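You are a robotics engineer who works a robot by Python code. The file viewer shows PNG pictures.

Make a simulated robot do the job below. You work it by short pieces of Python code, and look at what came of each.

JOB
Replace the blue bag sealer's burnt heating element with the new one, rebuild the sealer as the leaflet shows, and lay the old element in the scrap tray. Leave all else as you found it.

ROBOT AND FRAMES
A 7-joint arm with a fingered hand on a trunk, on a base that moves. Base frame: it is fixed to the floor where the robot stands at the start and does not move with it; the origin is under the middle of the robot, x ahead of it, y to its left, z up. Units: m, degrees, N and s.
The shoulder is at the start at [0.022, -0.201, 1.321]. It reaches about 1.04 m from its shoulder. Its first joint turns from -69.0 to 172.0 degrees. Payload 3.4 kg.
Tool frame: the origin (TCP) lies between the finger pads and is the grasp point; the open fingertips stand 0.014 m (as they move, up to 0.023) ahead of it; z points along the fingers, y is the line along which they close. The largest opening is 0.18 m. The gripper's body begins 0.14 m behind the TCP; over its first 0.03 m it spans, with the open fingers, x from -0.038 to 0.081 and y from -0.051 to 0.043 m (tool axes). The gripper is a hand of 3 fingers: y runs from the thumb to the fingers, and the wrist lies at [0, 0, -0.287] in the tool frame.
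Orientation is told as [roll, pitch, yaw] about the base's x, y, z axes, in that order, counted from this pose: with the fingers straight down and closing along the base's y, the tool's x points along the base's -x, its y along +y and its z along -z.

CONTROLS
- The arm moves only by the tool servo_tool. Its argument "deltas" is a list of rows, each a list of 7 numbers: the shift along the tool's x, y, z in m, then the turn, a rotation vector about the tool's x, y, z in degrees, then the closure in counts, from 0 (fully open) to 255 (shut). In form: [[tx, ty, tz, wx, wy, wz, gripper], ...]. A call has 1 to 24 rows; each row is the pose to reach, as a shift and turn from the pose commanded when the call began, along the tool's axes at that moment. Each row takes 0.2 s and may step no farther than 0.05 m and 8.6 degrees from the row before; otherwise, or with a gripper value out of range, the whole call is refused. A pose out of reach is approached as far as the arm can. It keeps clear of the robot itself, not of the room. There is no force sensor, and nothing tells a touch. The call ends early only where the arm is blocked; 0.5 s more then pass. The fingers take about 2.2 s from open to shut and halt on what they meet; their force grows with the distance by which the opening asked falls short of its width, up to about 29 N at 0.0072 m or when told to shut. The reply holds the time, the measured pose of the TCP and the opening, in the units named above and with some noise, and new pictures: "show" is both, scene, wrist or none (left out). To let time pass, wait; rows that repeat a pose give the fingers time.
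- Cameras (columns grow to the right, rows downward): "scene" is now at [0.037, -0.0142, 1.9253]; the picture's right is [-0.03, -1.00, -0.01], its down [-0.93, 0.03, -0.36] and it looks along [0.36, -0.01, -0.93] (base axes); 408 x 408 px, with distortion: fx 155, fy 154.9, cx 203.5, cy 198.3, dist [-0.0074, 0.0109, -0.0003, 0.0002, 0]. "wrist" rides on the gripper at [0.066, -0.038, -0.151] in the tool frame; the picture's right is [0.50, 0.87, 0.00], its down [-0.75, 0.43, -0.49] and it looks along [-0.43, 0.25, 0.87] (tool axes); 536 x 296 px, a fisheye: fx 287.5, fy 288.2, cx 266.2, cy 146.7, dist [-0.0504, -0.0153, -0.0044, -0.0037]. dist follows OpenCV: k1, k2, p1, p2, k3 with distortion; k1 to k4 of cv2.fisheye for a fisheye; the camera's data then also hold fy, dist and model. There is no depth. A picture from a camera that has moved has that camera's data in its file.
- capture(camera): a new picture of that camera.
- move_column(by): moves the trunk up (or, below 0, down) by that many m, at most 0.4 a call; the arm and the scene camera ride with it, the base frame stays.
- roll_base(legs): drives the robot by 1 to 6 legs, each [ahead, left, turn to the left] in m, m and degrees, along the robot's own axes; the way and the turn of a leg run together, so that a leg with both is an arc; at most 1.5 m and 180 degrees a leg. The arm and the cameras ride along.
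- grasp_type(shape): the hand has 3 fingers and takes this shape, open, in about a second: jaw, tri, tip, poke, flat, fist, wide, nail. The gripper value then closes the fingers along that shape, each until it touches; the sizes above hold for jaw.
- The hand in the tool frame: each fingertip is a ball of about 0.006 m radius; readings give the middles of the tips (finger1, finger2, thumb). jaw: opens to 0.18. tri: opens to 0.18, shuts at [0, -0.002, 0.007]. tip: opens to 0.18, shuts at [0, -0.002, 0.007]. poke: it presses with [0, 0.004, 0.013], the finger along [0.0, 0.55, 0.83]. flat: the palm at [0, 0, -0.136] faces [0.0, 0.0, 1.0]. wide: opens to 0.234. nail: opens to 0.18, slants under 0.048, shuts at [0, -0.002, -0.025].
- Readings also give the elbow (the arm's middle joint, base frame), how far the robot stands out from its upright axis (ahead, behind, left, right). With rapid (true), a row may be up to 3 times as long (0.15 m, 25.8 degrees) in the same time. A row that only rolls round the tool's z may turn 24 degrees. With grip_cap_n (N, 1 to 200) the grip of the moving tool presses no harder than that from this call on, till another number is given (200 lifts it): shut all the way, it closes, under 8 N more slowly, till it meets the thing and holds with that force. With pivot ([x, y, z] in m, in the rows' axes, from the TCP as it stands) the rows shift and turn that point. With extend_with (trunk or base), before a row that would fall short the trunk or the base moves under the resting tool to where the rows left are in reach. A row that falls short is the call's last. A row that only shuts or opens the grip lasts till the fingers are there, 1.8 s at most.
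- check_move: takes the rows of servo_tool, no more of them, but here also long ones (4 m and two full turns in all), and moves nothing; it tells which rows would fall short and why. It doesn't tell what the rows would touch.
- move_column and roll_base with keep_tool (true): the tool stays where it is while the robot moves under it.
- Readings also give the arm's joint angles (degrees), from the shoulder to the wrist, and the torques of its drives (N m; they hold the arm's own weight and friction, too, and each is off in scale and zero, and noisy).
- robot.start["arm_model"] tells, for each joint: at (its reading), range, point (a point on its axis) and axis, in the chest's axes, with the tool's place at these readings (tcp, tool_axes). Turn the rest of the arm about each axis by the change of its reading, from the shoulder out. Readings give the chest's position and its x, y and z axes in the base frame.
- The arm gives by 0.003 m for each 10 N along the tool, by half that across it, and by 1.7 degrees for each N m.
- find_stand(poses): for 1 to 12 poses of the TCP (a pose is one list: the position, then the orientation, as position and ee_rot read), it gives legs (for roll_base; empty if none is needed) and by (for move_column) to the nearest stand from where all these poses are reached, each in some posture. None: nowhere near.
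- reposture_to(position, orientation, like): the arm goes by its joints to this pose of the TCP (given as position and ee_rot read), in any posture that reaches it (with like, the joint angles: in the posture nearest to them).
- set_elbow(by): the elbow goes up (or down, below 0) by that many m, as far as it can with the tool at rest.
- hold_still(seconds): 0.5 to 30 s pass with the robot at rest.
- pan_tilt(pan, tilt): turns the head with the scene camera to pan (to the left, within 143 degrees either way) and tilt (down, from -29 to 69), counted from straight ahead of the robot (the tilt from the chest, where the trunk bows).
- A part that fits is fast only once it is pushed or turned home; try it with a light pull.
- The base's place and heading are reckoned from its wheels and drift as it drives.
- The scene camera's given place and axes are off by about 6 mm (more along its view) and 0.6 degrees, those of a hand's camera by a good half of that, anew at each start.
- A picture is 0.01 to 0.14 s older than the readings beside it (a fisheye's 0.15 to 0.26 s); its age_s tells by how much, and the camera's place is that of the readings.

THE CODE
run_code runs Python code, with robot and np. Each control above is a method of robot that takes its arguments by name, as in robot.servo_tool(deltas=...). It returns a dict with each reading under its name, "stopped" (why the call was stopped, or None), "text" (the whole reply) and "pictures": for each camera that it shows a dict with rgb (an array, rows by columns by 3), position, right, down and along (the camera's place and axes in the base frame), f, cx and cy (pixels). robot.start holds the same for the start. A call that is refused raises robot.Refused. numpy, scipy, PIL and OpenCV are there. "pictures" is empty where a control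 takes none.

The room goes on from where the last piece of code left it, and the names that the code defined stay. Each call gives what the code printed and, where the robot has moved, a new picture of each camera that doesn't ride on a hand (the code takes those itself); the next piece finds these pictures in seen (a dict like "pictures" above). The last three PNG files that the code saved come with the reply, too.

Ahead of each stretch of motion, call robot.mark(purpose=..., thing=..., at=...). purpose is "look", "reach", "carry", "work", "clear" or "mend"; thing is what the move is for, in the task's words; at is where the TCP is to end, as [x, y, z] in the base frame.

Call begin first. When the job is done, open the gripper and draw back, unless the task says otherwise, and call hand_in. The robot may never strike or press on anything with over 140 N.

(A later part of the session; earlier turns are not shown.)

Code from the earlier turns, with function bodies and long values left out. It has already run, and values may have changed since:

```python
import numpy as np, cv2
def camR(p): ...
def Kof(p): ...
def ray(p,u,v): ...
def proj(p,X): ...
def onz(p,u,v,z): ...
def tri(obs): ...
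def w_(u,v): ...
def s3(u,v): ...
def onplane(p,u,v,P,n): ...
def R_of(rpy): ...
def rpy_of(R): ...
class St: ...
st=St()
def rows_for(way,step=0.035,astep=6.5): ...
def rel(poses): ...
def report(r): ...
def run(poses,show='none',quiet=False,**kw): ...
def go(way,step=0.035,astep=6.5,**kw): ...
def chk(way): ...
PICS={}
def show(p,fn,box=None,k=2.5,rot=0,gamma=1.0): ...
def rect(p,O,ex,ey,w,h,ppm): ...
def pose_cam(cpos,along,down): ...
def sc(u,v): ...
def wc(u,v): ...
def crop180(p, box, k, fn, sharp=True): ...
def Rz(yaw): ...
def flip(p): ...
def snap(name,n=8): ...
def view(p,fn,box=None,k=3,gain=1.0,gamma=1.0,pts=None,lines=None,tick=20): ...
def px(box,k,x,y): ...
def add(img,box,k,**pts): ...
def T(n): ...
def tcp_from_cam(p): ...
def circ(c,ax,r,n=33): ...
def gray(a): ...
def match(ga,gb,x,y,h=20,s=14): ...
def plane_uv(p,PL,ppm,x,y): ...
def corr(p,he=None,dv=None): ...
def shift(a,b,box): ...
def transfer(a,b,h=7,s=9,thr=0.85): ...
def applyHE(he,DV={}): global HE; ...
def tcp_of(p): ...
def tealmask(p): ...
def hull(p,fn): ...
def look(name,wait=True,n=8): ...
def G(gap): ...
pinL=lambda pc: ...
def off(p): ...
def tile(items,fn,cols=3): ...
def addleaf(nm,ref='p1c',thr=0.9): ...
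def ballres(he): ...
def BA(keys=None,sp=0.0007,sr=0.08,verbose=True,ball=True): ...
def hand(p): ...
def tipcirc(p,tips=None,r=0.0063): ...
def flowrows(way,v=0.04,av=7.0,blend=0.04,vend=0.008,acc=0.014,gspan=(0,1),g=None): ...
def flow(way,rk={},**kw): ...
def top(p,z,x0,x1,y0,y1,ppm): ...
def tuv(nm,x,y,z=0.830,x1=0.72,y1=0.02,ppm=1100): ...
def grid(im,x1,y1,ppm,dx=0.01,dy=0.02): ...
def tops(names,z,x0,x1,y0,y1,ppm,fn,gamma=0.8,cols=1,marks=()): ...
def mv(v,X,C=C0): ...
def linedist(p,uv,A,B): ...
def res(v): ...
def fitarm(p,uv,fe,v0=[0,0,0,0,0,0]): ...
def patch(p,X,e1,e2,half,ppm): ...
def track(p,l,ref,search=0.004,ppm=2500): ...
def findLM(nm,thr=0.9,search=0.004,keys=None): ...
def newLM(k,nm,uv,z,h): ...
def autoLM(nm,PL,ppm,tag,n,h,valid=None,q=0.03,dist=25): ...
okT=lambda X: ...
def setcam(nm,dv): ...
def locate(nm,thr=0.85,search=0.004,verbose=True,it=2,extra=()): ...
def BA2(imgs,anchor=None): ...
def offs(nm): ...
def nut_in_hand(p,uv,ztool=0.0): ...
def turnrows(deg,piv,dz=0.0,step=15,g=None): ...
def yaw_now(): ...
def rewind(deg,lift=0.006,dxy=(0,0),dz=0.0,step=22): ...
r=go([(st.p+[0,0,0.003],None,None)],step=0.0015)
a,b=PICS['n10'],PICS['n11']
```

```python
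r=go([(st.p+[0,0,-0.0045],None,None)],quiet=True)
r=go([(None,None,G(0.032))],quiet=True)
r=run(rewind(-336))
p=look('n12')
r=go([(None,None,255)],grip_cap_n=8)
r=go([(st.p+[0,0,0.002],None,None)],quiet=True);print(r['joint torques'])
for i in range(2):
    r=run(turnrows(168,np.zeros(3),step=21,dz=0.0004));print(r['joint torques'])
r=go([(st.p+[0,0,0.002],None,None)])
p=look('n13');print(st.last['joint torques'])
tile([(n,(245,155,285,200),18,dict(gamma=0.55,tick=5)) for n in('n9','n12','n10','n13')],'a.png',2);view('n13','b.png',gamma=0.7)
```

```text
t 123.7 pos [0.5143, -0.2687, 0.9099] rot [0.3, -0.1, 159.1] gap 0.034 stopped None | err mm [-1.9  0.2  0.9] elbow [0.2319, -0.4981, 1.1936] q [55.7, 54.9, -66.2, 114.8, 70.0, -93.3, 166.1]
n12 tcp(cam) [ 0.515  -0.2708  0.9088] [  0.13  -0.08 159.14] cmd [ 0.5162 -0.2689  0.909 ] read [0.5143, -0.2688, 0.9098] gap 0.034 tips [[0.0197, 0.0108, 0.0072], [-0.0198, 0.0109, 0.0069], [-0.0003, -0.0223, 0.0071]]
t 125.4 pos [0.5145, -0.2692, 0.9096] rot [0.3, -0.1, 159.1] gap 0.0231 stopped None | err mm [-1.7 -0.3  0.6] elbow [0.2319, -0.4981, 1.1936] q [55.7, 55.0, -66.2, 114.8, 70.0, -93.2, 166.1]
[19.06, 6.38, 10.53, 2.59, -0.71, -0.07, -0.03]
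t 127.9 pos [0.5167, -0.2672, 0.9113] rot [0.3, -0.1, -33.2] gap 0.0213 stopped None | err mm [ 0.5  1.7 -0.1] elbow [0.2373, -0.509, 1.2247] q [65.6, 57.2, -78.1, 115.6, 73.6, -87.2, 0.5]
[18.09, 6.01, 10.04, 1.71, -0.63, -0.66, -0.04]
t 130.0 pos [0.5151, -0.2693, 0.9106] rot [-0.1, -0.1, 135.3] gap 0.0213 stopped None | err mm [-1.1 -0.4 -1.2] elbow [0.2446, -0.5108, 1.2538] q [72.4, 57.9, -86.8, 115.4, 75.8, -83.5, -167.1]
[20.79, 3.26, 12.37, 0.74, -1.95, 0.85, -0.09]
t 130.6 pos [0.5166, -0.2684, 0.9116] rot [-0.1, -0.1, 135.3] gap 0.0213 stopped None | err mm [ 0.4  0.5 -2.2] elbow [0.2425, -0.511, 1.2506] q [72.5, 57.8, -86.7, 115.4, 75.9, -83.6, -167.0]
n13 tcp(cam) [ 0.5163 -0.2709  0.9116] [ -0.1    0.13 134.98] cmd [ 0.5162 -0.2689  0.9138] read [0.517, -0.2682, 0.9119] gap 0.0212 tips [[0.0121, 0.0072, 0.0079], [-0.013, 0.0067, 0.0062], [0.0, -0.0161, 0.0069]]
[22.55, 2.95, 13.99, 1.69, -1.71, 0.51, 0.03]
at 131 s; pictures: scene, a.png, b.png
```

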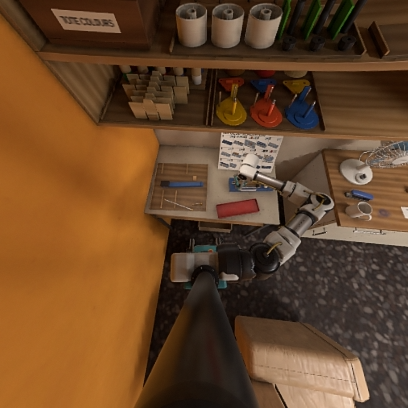

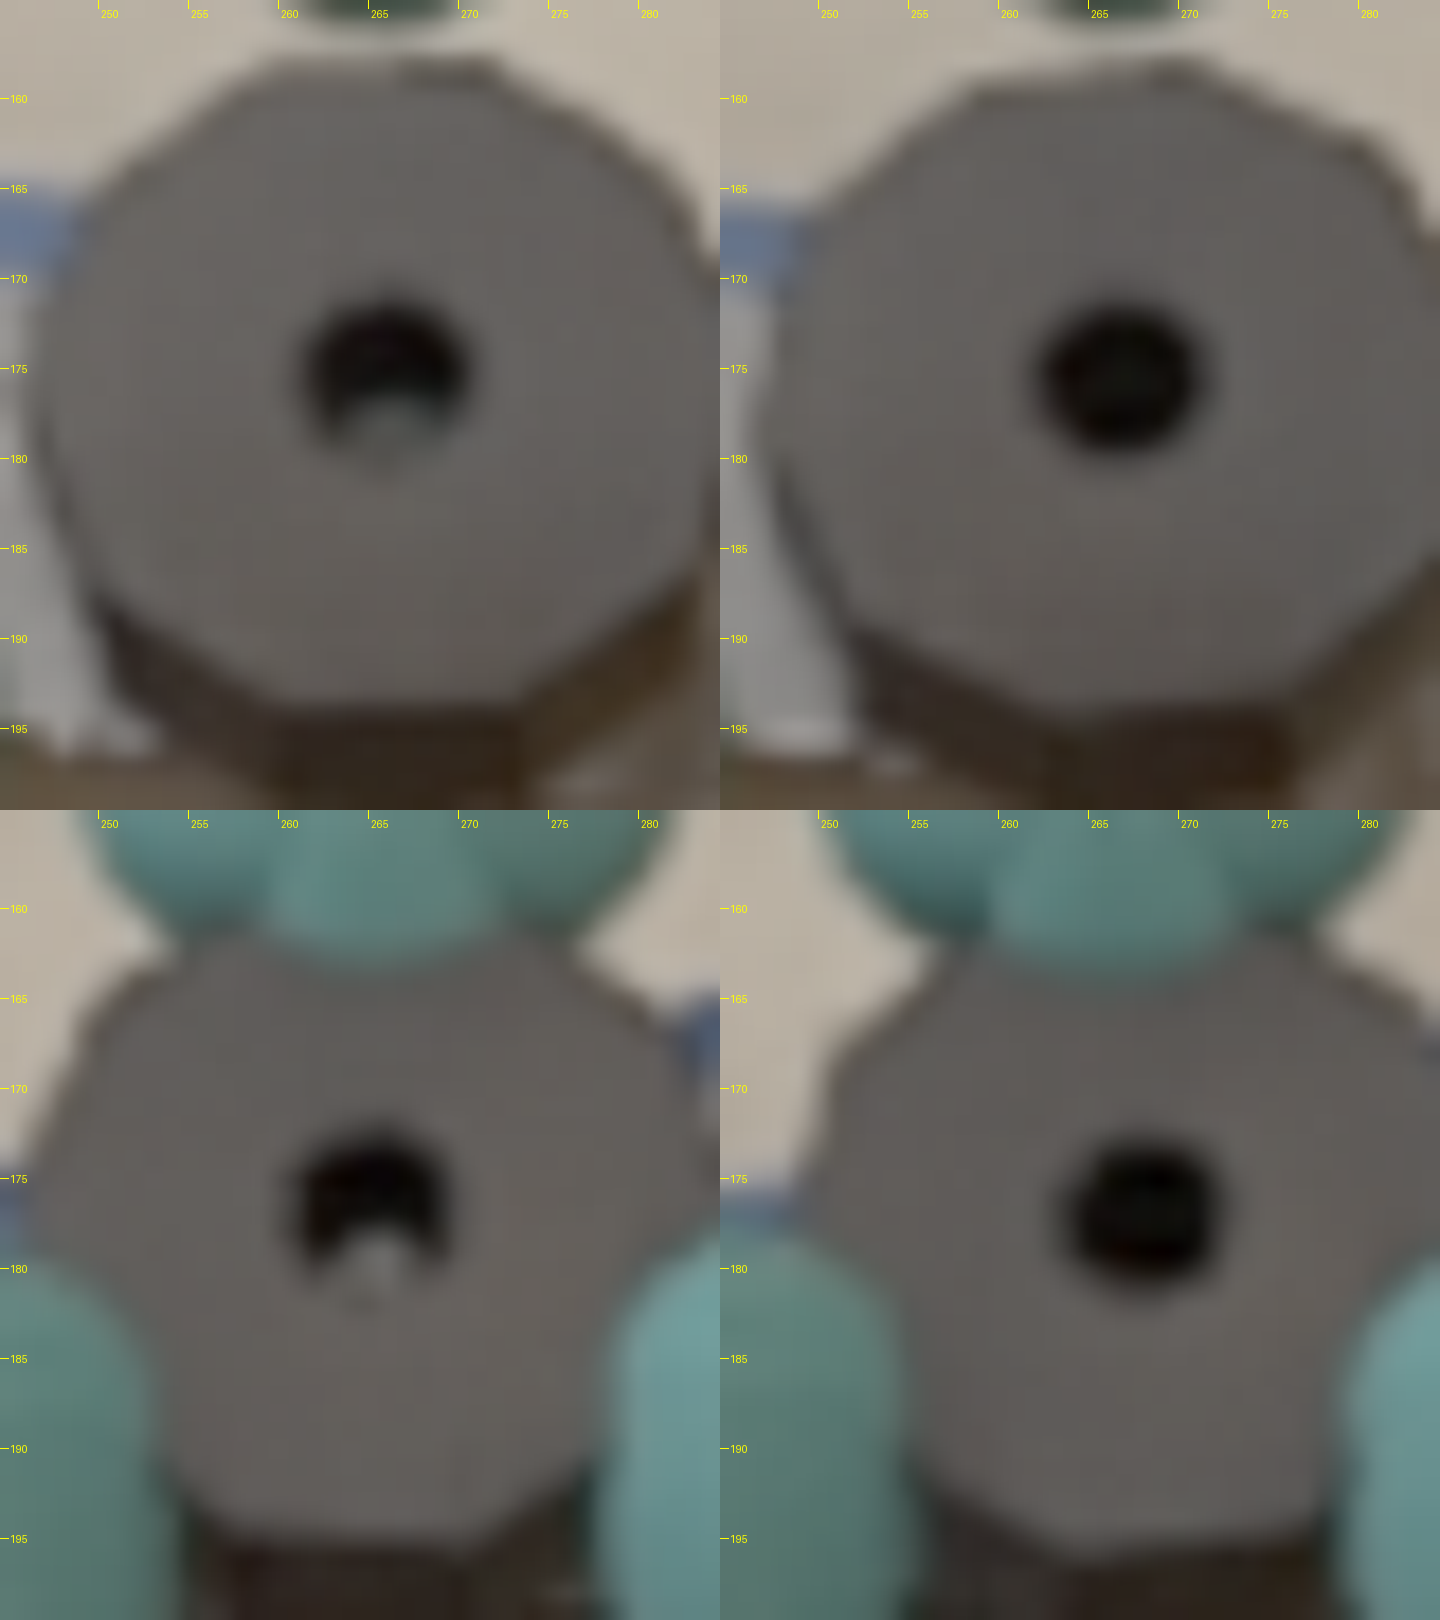

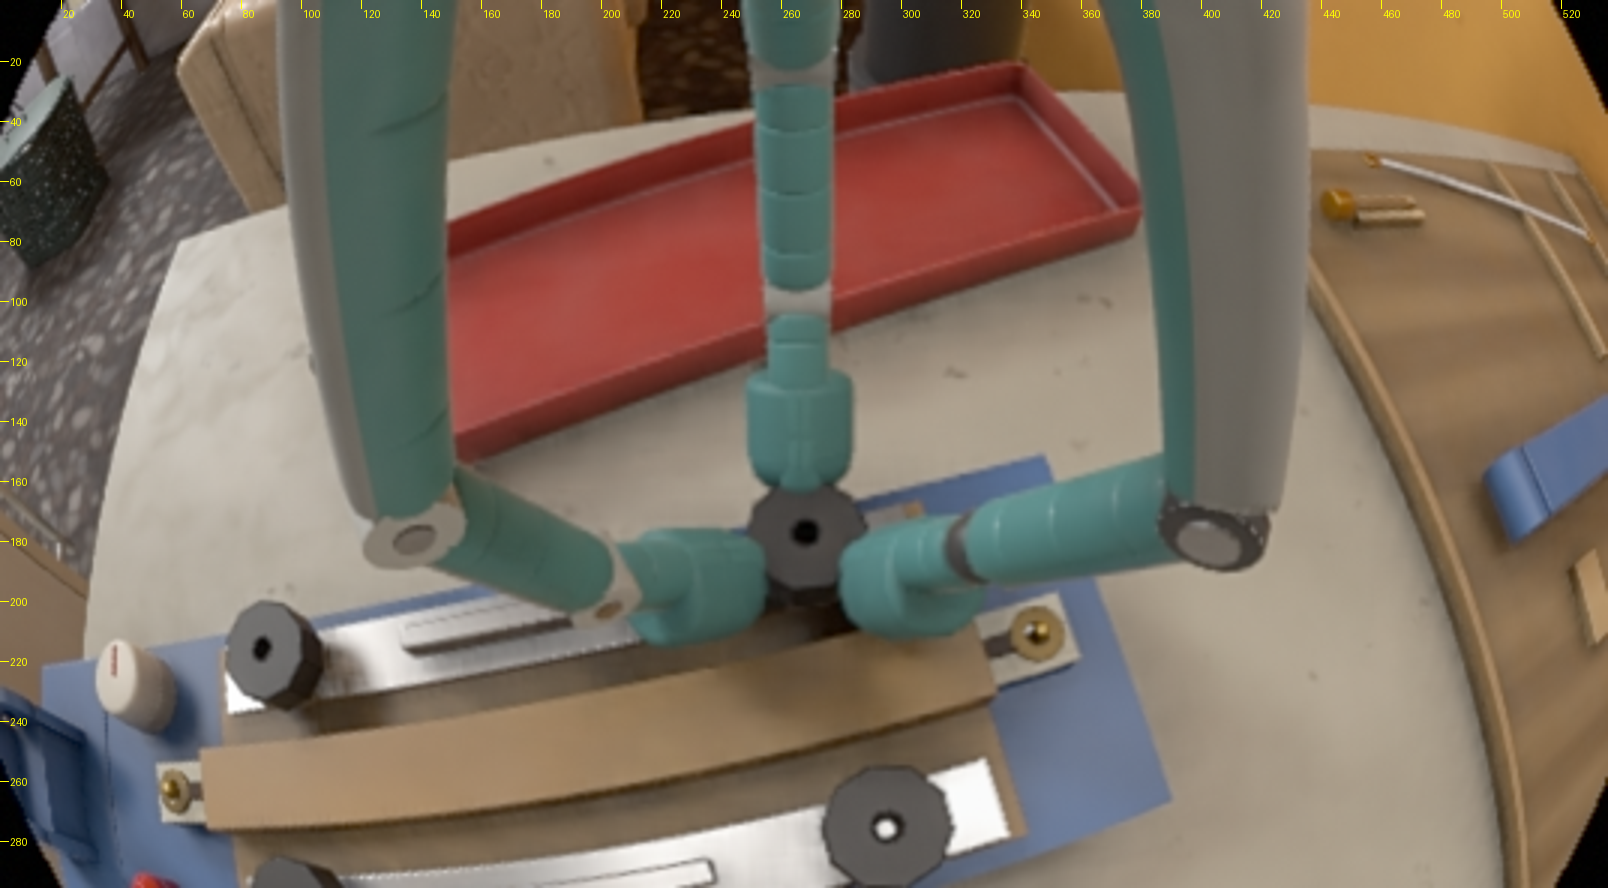

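```python
def blob(p,uv,r=7,dark=True):
    g=p['rgb'].mean(2);u,v=uv
    for _ in range(4):
        yy,xx=np.mgrid[0:296,0:536];d=np.hypot(xx-u,yy-v);bg=np.median(g[(d>r)&(d<r+3)]);w=np.clip((bg-g) if dark else (g-bg),0,None)*(d<=r);u,v=(w*xx).sum()/w.sum(),(w*yy).sum()/w.sum()
    return np.array([u,v])
a,b=PICS['n9'],PICS['n12']
for nm,box in dict(post=(312,222,345,255),BL=(222,252,275,294),BR=(55,205,95,245),knob=(40,125,75,165),fin=(105,230,200,275),nutTop=(250,152,284,168),nutall=(244,154,288,196),hump=(295,215,312,256)).items(): print(nm,shift(a,b,box))
a,b=PICS['n10'],PICS['n13']
for nm,box in dict(post=(325,190,365,230),BL=(268,250,322,294),FR=(68,196,110,240),nutL=(243,163,256,177),nutall=(244,160,288,198)).items(): print(nm,shift(a,b,box))
tile([(n,(215,140,365,296),5,dict(gamma=0.55,tick=10)) for n in('n9','n12')],'a.png',2)
```

```text
post (array([0.6979, 1.0173], dtype=float32), 0.9716052043804166)
BL (array([0.2227, 0.6398], dtype=float32), 0.9905746287646771)
BR (array([ 0.4618, -0.5238], dtype=float32), 0.9699351744206604)
knob (array([ 1.0787, -0.3148], dtype=float32), 0.990396870637271)
fin (array([0.3316, 0.2035], dtype=float32), 0.9834796979717787)
nutTop (array([0.8572, 0.0886], dtype=float32), 0.9891316568331293)
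nutall (array([0.7803, 0.2649], dtype=float32), 0.9921054434085804)
hump (array([0.7448, 0.821 ], dtype=float32), 0.9943002255909815)
post (array([1.9042, 1.2502], dtype=float32), 0.9662217376582137)
BL (array([1.7787, 0.4152], dtype=float32), 0.986141232618162)
FR (array([ 2.722 , -1.0058], dtype=float32), 0.9962870529342983)
nutL (array([1.806, 2.489], dtype=float32), 0.9648686357571176)
nutall (array([2.2101, 0.7937], dtype=float32), 0.9628887170664163)
at 131 s; pictures: a.png
```

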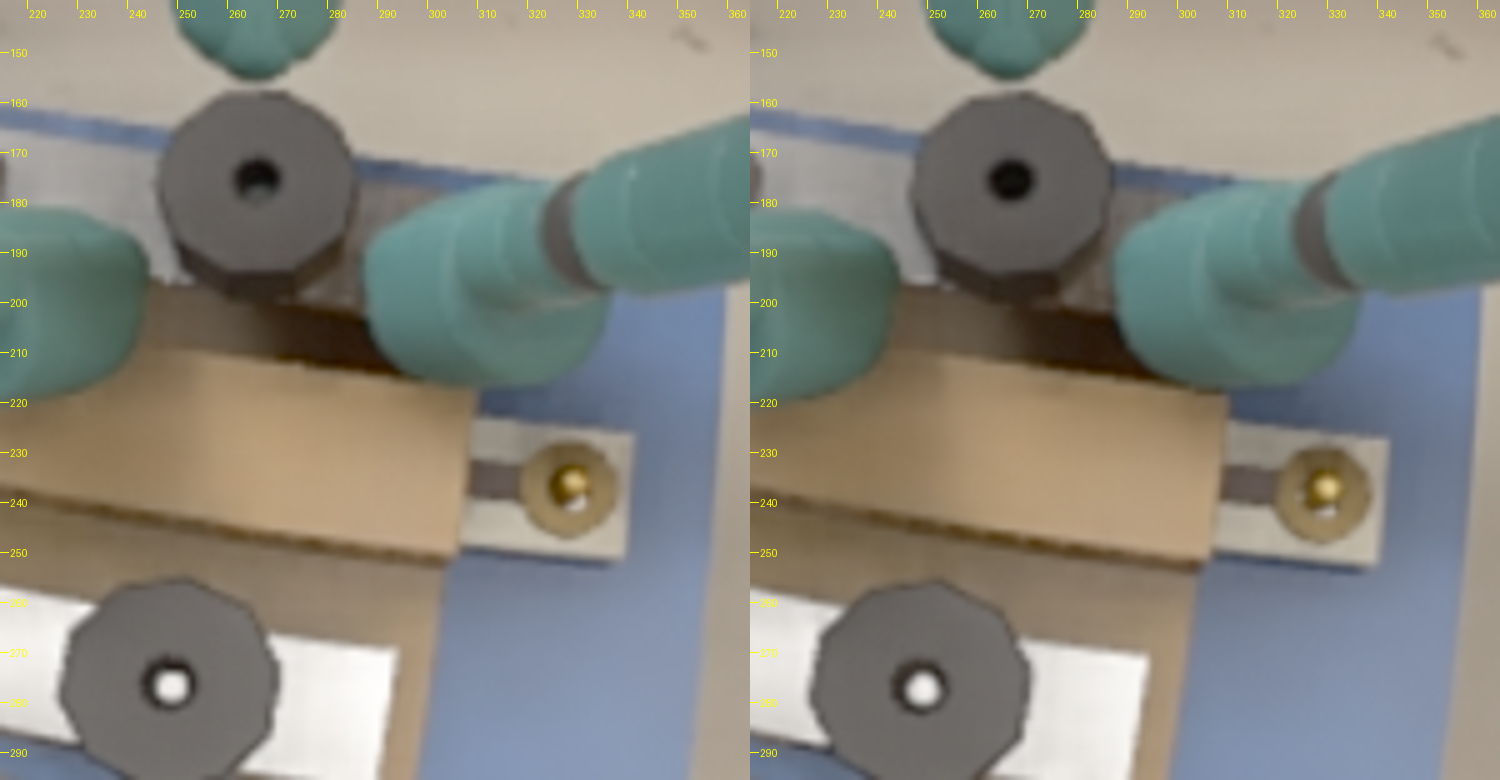

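```python
def zread(): return st.last['position'][2]
def pulltest(dz=0.003):
    z0=zread();t0=st.last['joint torques'][0]
    run([(st.p+[0,0,dz/2],st.R,st.g),(st.p+[0,0,dz],st.R,st.g),(st.p+[0,0,dz],st.R,st.g)],quiet=True)
    rise=zread()-z0;print(f'   pull: rise {rise*1e3:.1f} of {dz*1e3:.1f} mm, torque +{st.last["joint torques"][0]-t0:.1f}');return rise
def stroke_off(zc,total=336):
    """from the end of a stroke: let go, wind back, grip at height zc, turn anticlockwise"""
    go([([st.p[0],st.p[1],zc],None,None)],quiet=True)
    go([(None,None,G(0.032))],quiet=True)
    run(rewind(-total),quiet=True)
    go([(None,None,255)],grip_cap_n=8,quiet=True)
    r=run(turnrows(total,np.zeros(3),step=21,dz=0.0007));return r
stroke_off(0.9100);rise=pulltest()
p=look('n14');view('n14','a.png',gamma=0.7)
```

```text
t 142.2 pos [0.5149, -0.268, 0.911] rot [-0.1, 0.0, 135.1] gap 0.02 stopped None | err mm [-1.3  0.9  0.3] elbow [0.2441, -0.5115, 1.2572] q [73.7, 58.1, -88.5, 115.5, 76.3, -82.4, -166.8]
   pull: rise 3.2 of 3.0 mm, torque +1.0
n14 tcp(cam) [ 0.5149 -0.2701  0.914 ] [  0.01  -0.22 135.03] cmd [ 0.5162 -0.2689  0.9137] read [0.515, -0.2678, 0.9143] gap 0.0201 tips [[0.0129, 0.0078, 0.0066], [-0.0115, 0.0071, 0.0056], [0.0, -0.0158, 0.0065]]
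at 143 s; pictures: scene, a.png
```

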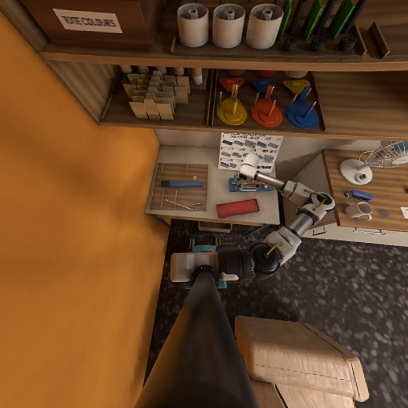

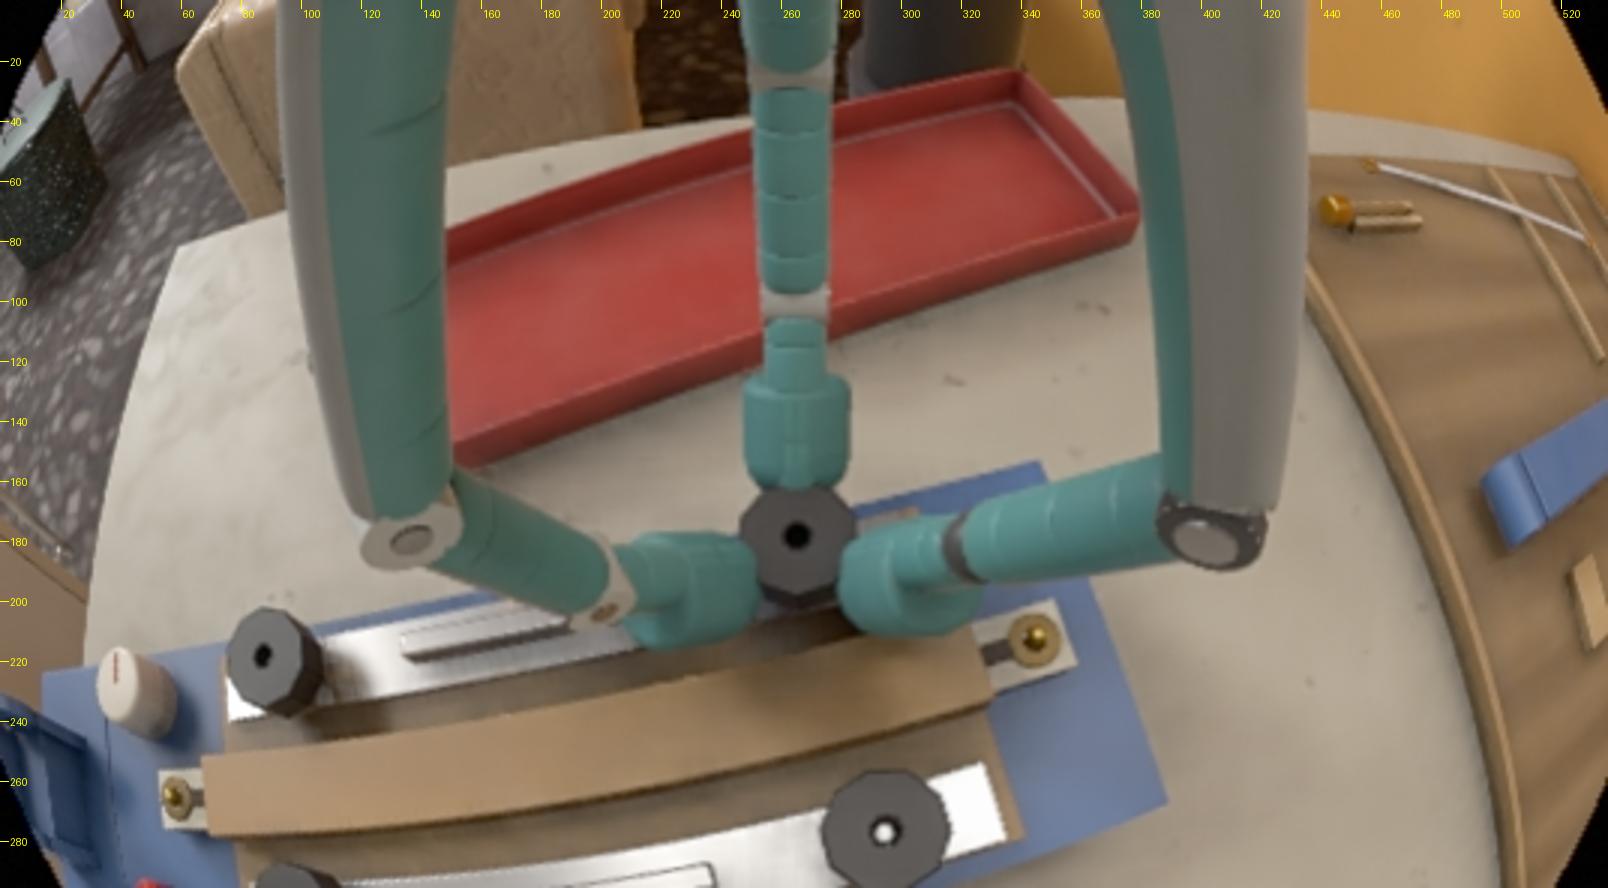

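```python
PARK={'FL':np.array([0.372,-0.463]),'BL':np.array([0.365,-0.518]),'FR':np.array([0.432,-0.470]),'BR':np.array([0.425,-0.525])}
robot.mark(purpose='carry',thing='front left thumb nut',at=[*PARK['FL'],0.852])
r=go([(st.p+[0,0,0.008],None,None,0.004),(st.p+[0,0,0.026],None,None,0.009)])
p=look('n15');view('n15','a.png',gamma=0.7)
r=flow([(st.p+[-0.01,-0.01,0.012],Rz(128)),([*PARK['FL']+[0.01,0.015],0.93],Rz(40)),([*PARK['FL'],0.868],Rz(30))],vend=0.006)
p=look('n16');locate('n16');view('n16','b.png',gamma=0.7)
```

```text
t 144.5 pos [0.5165, -0.2692, 0.9391] rot [-0.1, 0.0, 134.7] gap 0.0201 stopped None | err mm [ 0.3 -0.3 -0.6] elbow [0.2435, -0.5133, 1.2664] q [75.8, 58.6, -86.8, 116.7, 78.6, -85.2, -166.3]
n15 tcp(cam) [ 0.5147 -0.2701  0.9382] [ -0.11   0.04 134.71] cmd [ 0.5162 -0.2689  0.9397] read [0.5165, -0.2692, 0.9393] gap 0.0201 tips [[0.0129, 0.0078, 0.0066], [-0.0115, 0.0071, 0.0056], [0.0, -0.0158, 0.0065]]
t 149.1 pos [0.3708, -0.4622, 0.8664] rot [0.0, -0.1, 29.9] gap 0.0203 stopped None | err mm [-1.2  0.8 -1.6] elbow [0.0574, -0.586, 1.3034] q [59.6, 89.0, -87.4, 124.7, 72.1, -67.5, -80.6]
n16 tcp(cam) [ 0.371  -0.4633  0.8665] [-0.06  0.   29.98] cmd [ 0.372 -0.463  0.868] read [0.3706, -0.462, 0.8661] gap 0.0203 tips [[0.0129, 0.0078, 0.0066], [-0.0115, 0.0071, 0.0056], [0.0, -0.0158, 0.0065]]
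  loc n16: n=5 med=0.27 dv [ 0.4 -1.1  0.3] [-0.02 -0.02  0.06] sd [0.24 0.2  0.35] hand [ 0.3714 -0.4645  0.8668] [-0.08 -0.   30.04]
at 150 s; pictures: scene, a.png, b.png
```

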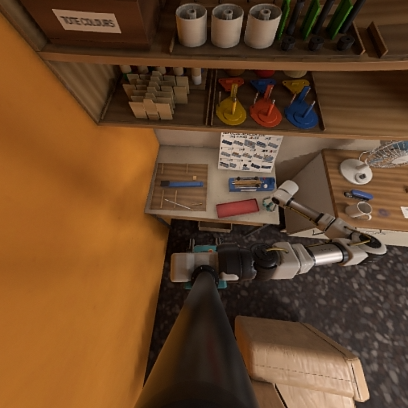

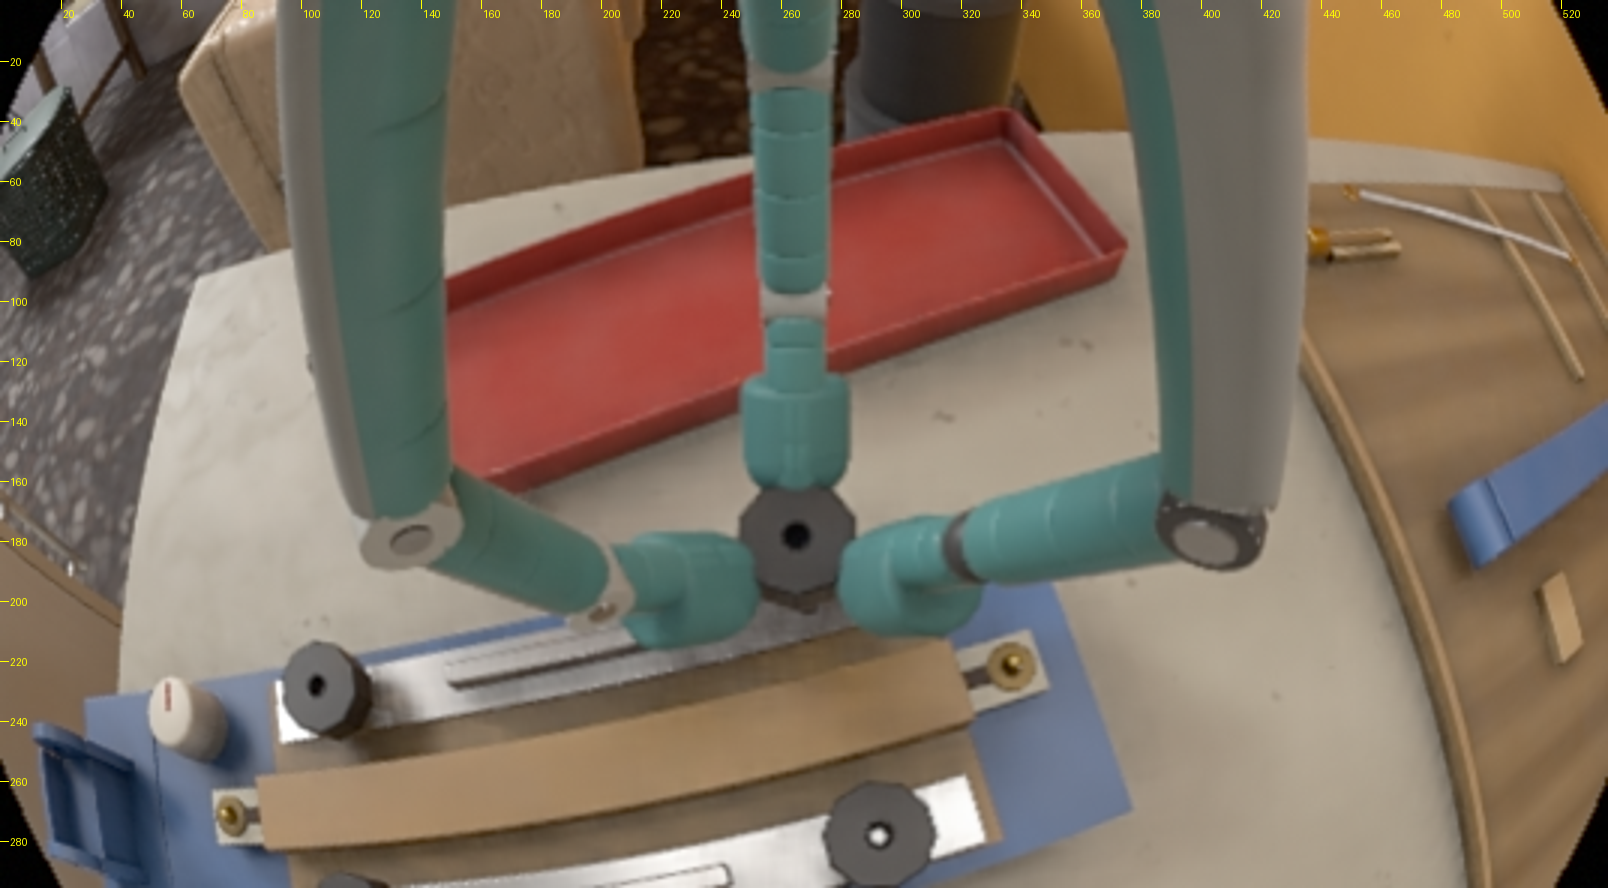

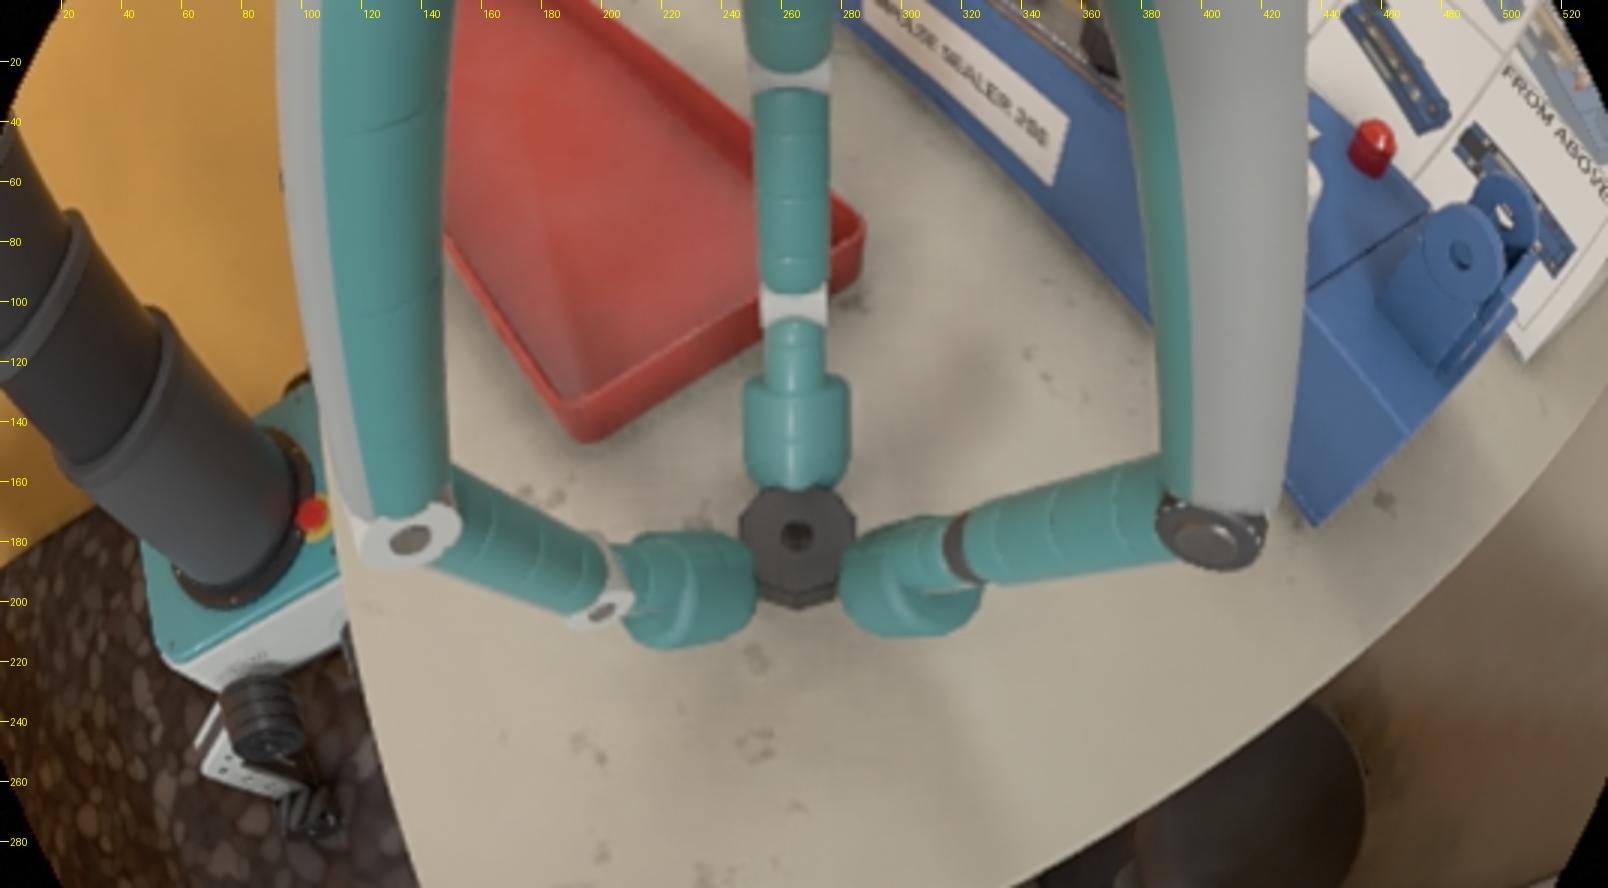

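```python
print(st.last['joint torques'])
r=go([(st.p+[0,0,-0.010],None,None,0.005),(st.p+[0,0,-0.0155],None,None,0.002)]);print(r['joint torques'])
p=look('n17');locate('n17');print(st.last['joint torques']);view('n17','a.png',(200,120,340,240),7,gamma=0.7)
```

```text
[8.84, 9.56, 8.6, 0.64, -0.78, -0.06, -0.02]
t 151.1 pos [0.3711, -0.4625, 0.8545] rot [-0.1, -0.1, 30.1] gap 0.0203 stopped None | err mm [-0.9  0.5  2. ] elbow [0.0602, -0.5833, 1.2975] q [58.5, 88.2, -88.2, 123.8, 70.8, -66.0, -80.2]
[8.48, 9.04, 8.44, 0.09, -0.89, 0.04, 0.05]
n17 tcp(cam) [ 0.3707 -0.4631  0.8535] [-0.22 -0.09 29.98] cmd [ 0.372  -0.463   0.8525] read [0.3712, -0.4624, 0.8541] gap 0.0203 tips [[0.0129, 0.0078, 0.0066], [-0.0115, 0.0071, 0.0056], [0.0, -0.0158, 0.0065]]
  loc n17: n=4 med=0.26 dv [ 0.8 -0.8  0.1] [-0.02  0.02  0.04] sd [0.23 0.19 0.38] hand [ 0.3715 -0.4639  0.8535] [-0.23 -0.07 30.03]
[9.09, 9.16, 8.28, 0.6, -0.83, -0.07, -0.04]
at 152 s; pictures: scene, a.png
```

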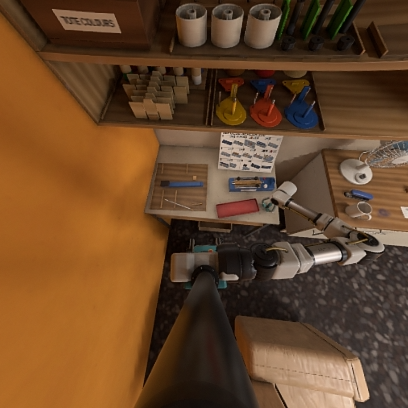

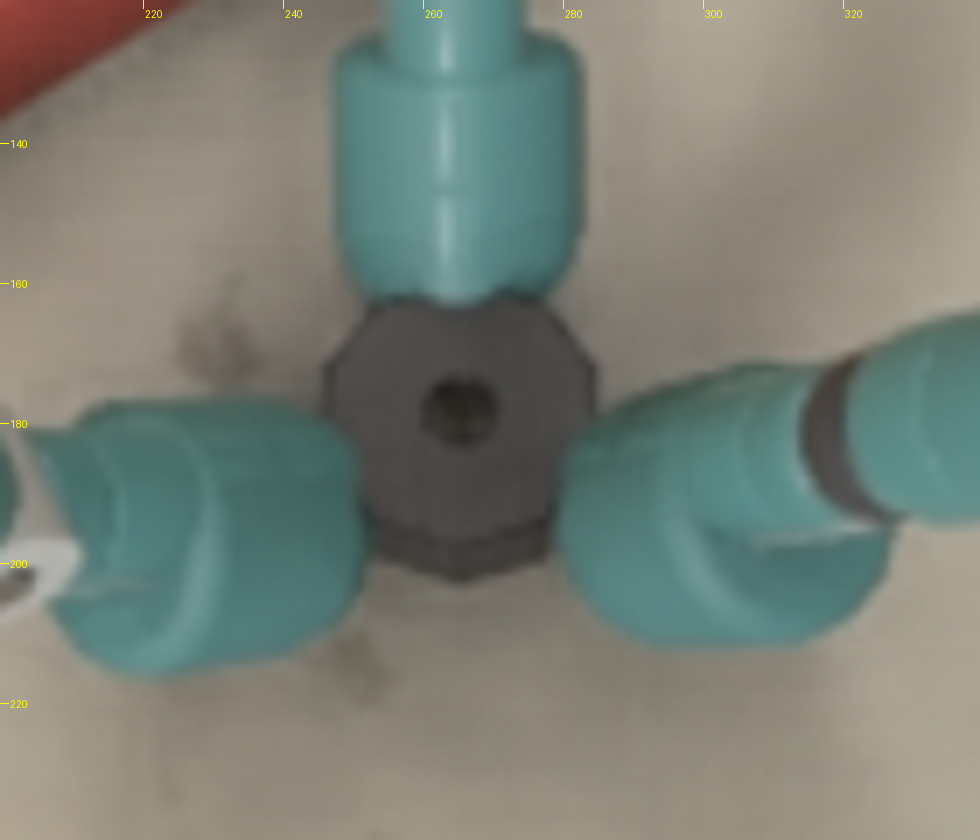

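```python
r=go([(st.p+[0,0,-0.003],None,None,0.0015),(st.p+[0,0,-0.003],None,None)]);print(r['joint torques'])
p=look('n18');locate('n18');print(st.last['joint torques'],shift(PICS['n17'],p,(254,168,277,200)));view('n18','a.png',(200,120,340,240),7,gamma=0.7)
```

```text
t 152.4 pos [0.3722, -0.4607, 0.8497] rot [-0.1, -0.1, 30.1] gap 0.0203 stopped None | err mm [0.2 2.3 0.2] elbow [0.0645, -0.5837, 1.2959] q [58.2, 87.7, -88.3, 123.3, 70.5, -65.6, -80.1]
[8.6, 9.34, 8.45, 0.27, -0.88, 0.06, 0.03]
n18 tcp(cam) [ 0.3729 -0.4635  0.8489] [-0.18 -0.09 29.98] cmd [ 0.372  -0.463   0.8495] read [0.3719, -0.4607, 0.8496] gap 0.0203 tips [[0.0129, 0.0078, 0.0066], [-0.0115, 0.0071, 0.0056], [0.0, -0.0158, 0.0065]]
  loc n18: n=4 med=0.20 dv [ 0.  -0.3  0.9] [-0.01  0.02  0.02] sd [0.23 0.19 0.37] hand [ 0.3729 -0.4637  0.8498] [-0.18 -0.06 30.  ]
[8.88, 10.08, 8.62, 0.84, -0.78, -0.05, -0.02] (array([0.055 , 0.0527], dtype=float32), 0.994941709859494)
at 153 s; pictures: scene, a.png
```

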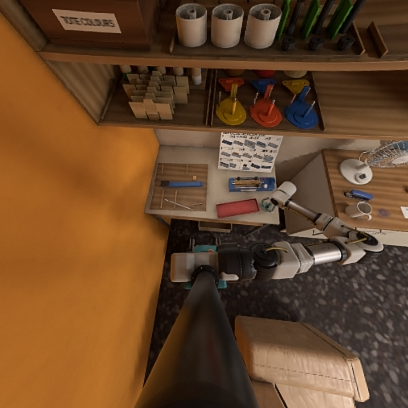

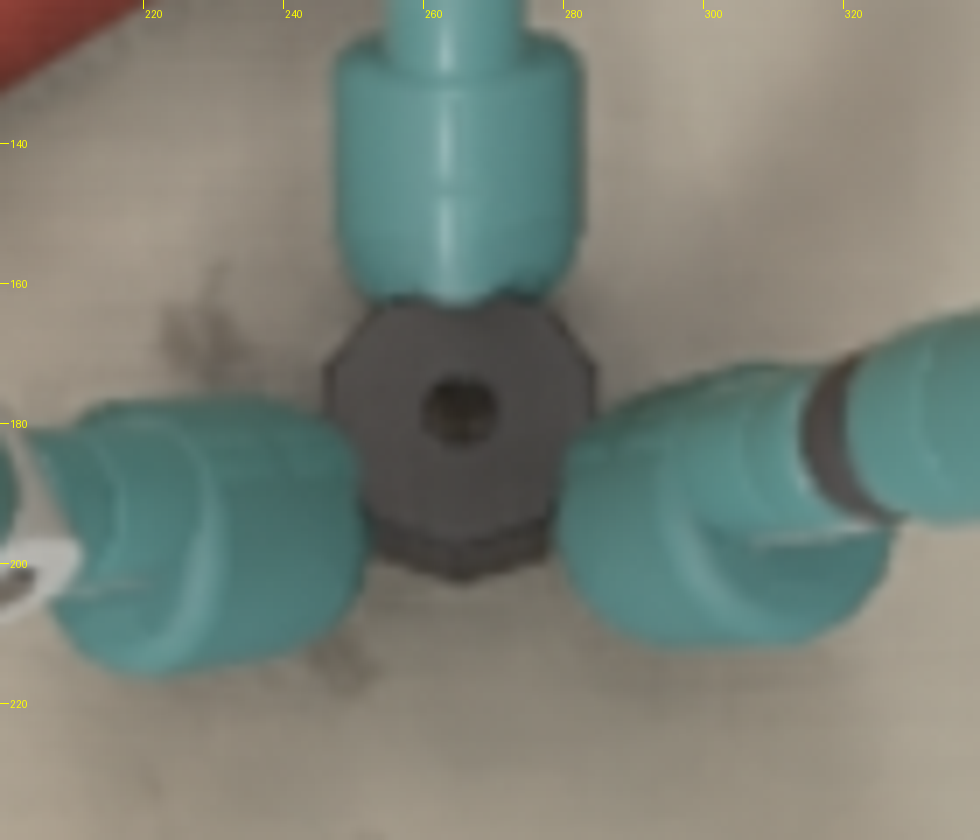

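```python
r=go([(st.p+[0,0,-0.003],None,None,0.0015),(st.p+[0,0,-0.003],None,None)]);print(r['joint torques'])
p=look('n19');locate('n19');print(st.last['joint torques'],shift(PICS['n17'],p,(254,168,277,200)));view('n19','a.png',(200,120,340,240),7,gamma=0.7)
view('n5','b.png',(300,100,380,170),12,gamma=0.5)
```

```text
t 153.5 pos [0.3725, -0.4623, 0.8488] rot [-0.1, -0.1, 30.1] gap 0.0204 stopped None | err mm [0.5 0.7 2.3] elbow [0.0645, -0.5837, 1.2959] q [57.9, 87.8, -88.4, 123.2, 70.3, -65.3, -80.1]
[7.94, 8.83, 7.43, 0.74, -0.67, -0.05, 0.03]
n19 tcp(cam) [ 0.3713 -0.4634  0.8476] [-0.2  -0.08 29.97] cmd [ 0.372  -0.463   0.8465] read [0.3723, -0.4621, 0.8487] gap 0.0206 tips [[0.0129, 0.0078, 0.0066], [-0.0115, 0.0071, 0.0056], [0.0, -0.0158, 0.0065]]
  loc n19: n=4 med=0.89 dv [-0.3 -0.9  0.9] [-0.02  0.03  0.04] sd [0.88 0.4  0.56] hand [ 0.371  -0.4643  0.8484] [-0.21 -0.05 30.01]
[8.19, 8.85, 7.35, 0.98, -0.47, -0.06, -0.01] (array([ 0.2565, -0.3276], dtype=float32), 0.8847811506562601)
at 154 s; pictures: scene, a.png, b.png
```

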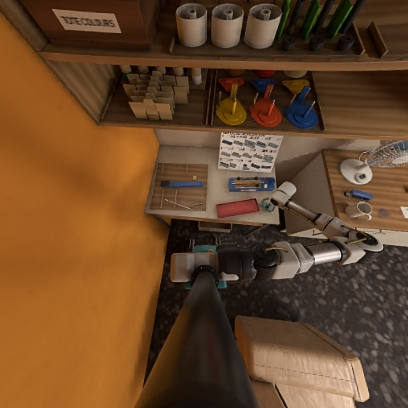

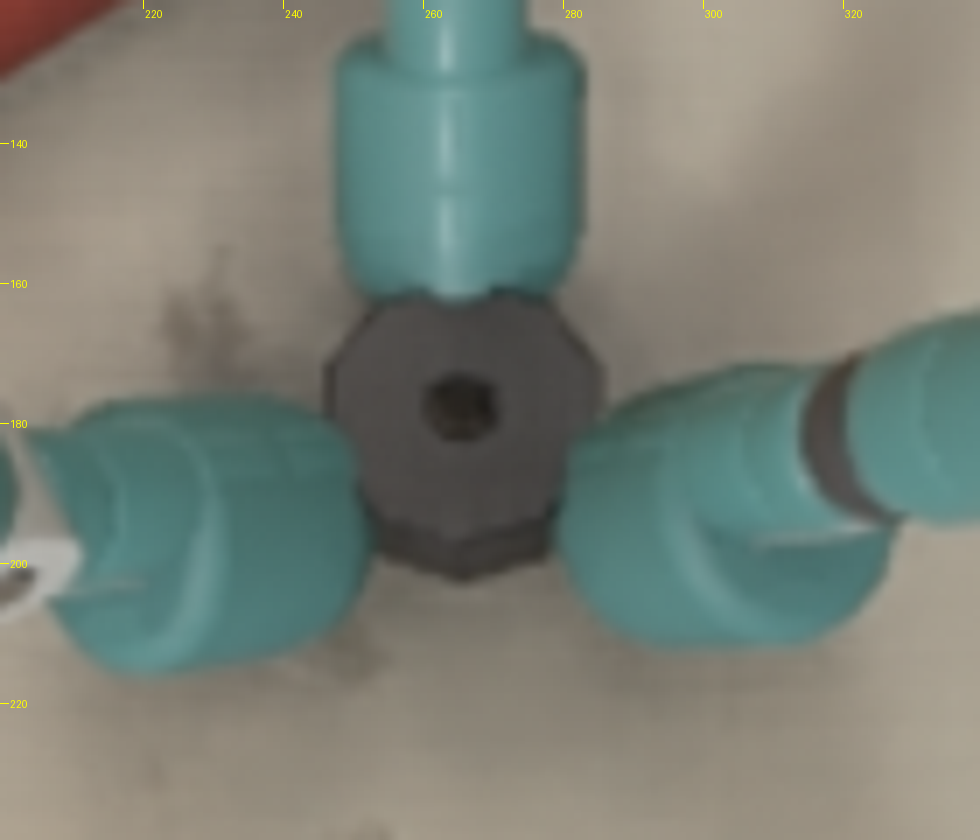

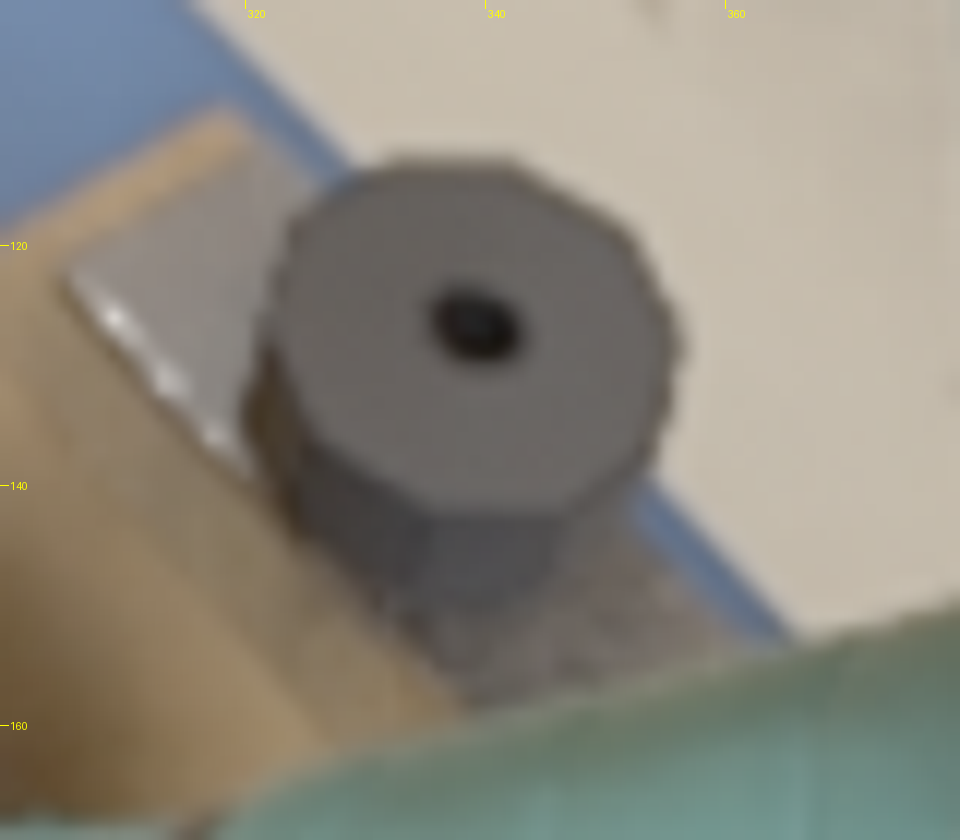

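```python
def findhole(p,xy,z,rh=0.0028,search=0.008,ppm=10000):
    half=search+0.007;a=rect(p,[xy[0]+half,xy[1]+half,z],[0,-1,0],[-1,0,0],2*half,2*half,ppm).astype(np.float32).mean(2)
    n=int(0.0065*ppm);yy,xx=np.mgrid[-n:n+1,-n:n+1];d=np.hypot(xx,yy)/ppm
    ring=((d>rh+0.0007)&(d<0.0062)).astype(np.float32);ring/=ring.sum();rim=((d>rh-0.0010)&(d<rh-0.0002)).astype(np.float32);rim/=rim.sum()
    f=lambda im,k:cv2.filter2D(im,-1,k,borderType=cv2.BORDER_REPLICATE)
    m=f(a,ring);sd=np.sqrt(np.maximum(f(a*a,ring)-m*m,0));dev=np.sqrt(np.maximum(f(a*a,rim)-2*m*f(a,rim)+m*m,0))
    sc=np.minimum(dev,40)/(sd+2.5)*(m<120);c=int(half*ppm);s=int(search*ppm);sub=sc[c-s:c+s,c-s:c+s];j,i=np.unravel_index(sub.argmax(),sub.shape)
    return np.array([xy[0]+half-(c-s+j+.5)/ppm,xy[1]+half-(c-s+i+.5)/ppm]),float(sub.max())
def shownut(nm,xy,z,fn='a.png'): tops([nm],z,xy[0]-.03,xy[0]+.03,xy[1]-.04,xy[1]+.04,10000,fn,gamma=0.6,marks=[(xy[0],xy[1],0.0028),(xy[0],xy[1],0.012)])
PARKED={'FL':hand(PICS['n19'])[0][:2].copy()}
robot.mark(purpose='clear',thing='front left thumb nut',at=[*PARK['FL'],0.90])
go([(st.p+[0,0,0.002],None,None)],quiet=True);go([(None,None,G(0.036))],quiet=True)
p=look('n20',wait=False)
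robot.mark(purpose='reach',thing='back left thumb nut',at=[0.578,-0.270,0.909])
r=flow([(st.p+[0,0,0.05],Rz(20)),([0.45,-0.39,0.965],Rz(-70)),([0.578,-0.27,0.96],Rz(-165)),([0.578,-0.27,0.935],Rz(-170))],g=G(0.033),av=8.3)
p=look('n21');xy,sc=findhole(p,[0.578,-0.270],0.9065);print(xy,sc);shownut('n21',xy,0.9065);view('n21','b.png',gamma=0.7);view('n20','c.png',(200,120,340,240),5,gamma=0.7)
```

```text
n20 tcp(cam) [ 0.3717 -0.4632  0.8494] [-0.07 -0.05 30.01] cmd [ 0.372  -0.463   0.8485] read [0.3719, -0.4618, 0.8492] gap 0.0355 tips [[0.021, 0.0123, 0.0078], [-0.0207, 0.0137, 0.0074], [-0.0004, -0.025, 0.0071]]
t 162.6 pos [0.578, -0.2696, 0.935] rot [-0.1, 0.0, -170.1] gap 0.0333 stopped None | err mm [0.  0.4 0. ] elbow [0.2755, -0.4812, 1.2452] q [72.2, 51.2, -80.1, 103.4, 77.6, -88.2, 131.4]
n21 tcp(cam) [ 0.5767 -0.2718  0.9343] [  -0.15    0.06 -169.96] cmd [ 0.578 -0.27   0.935] read [0.578, -0.2695, 0.9348] gap 0.0333 tips [[0.0199, 0.0112, 0.0075], [-0.0205, 0.0111, 0.0069], [-0.0002, -0.0229, 0.0072]]
[ 0.5776 -0.2706] 4.506489276885986
at 163 s; pictures: scene, a.png, b.png, c.png
```

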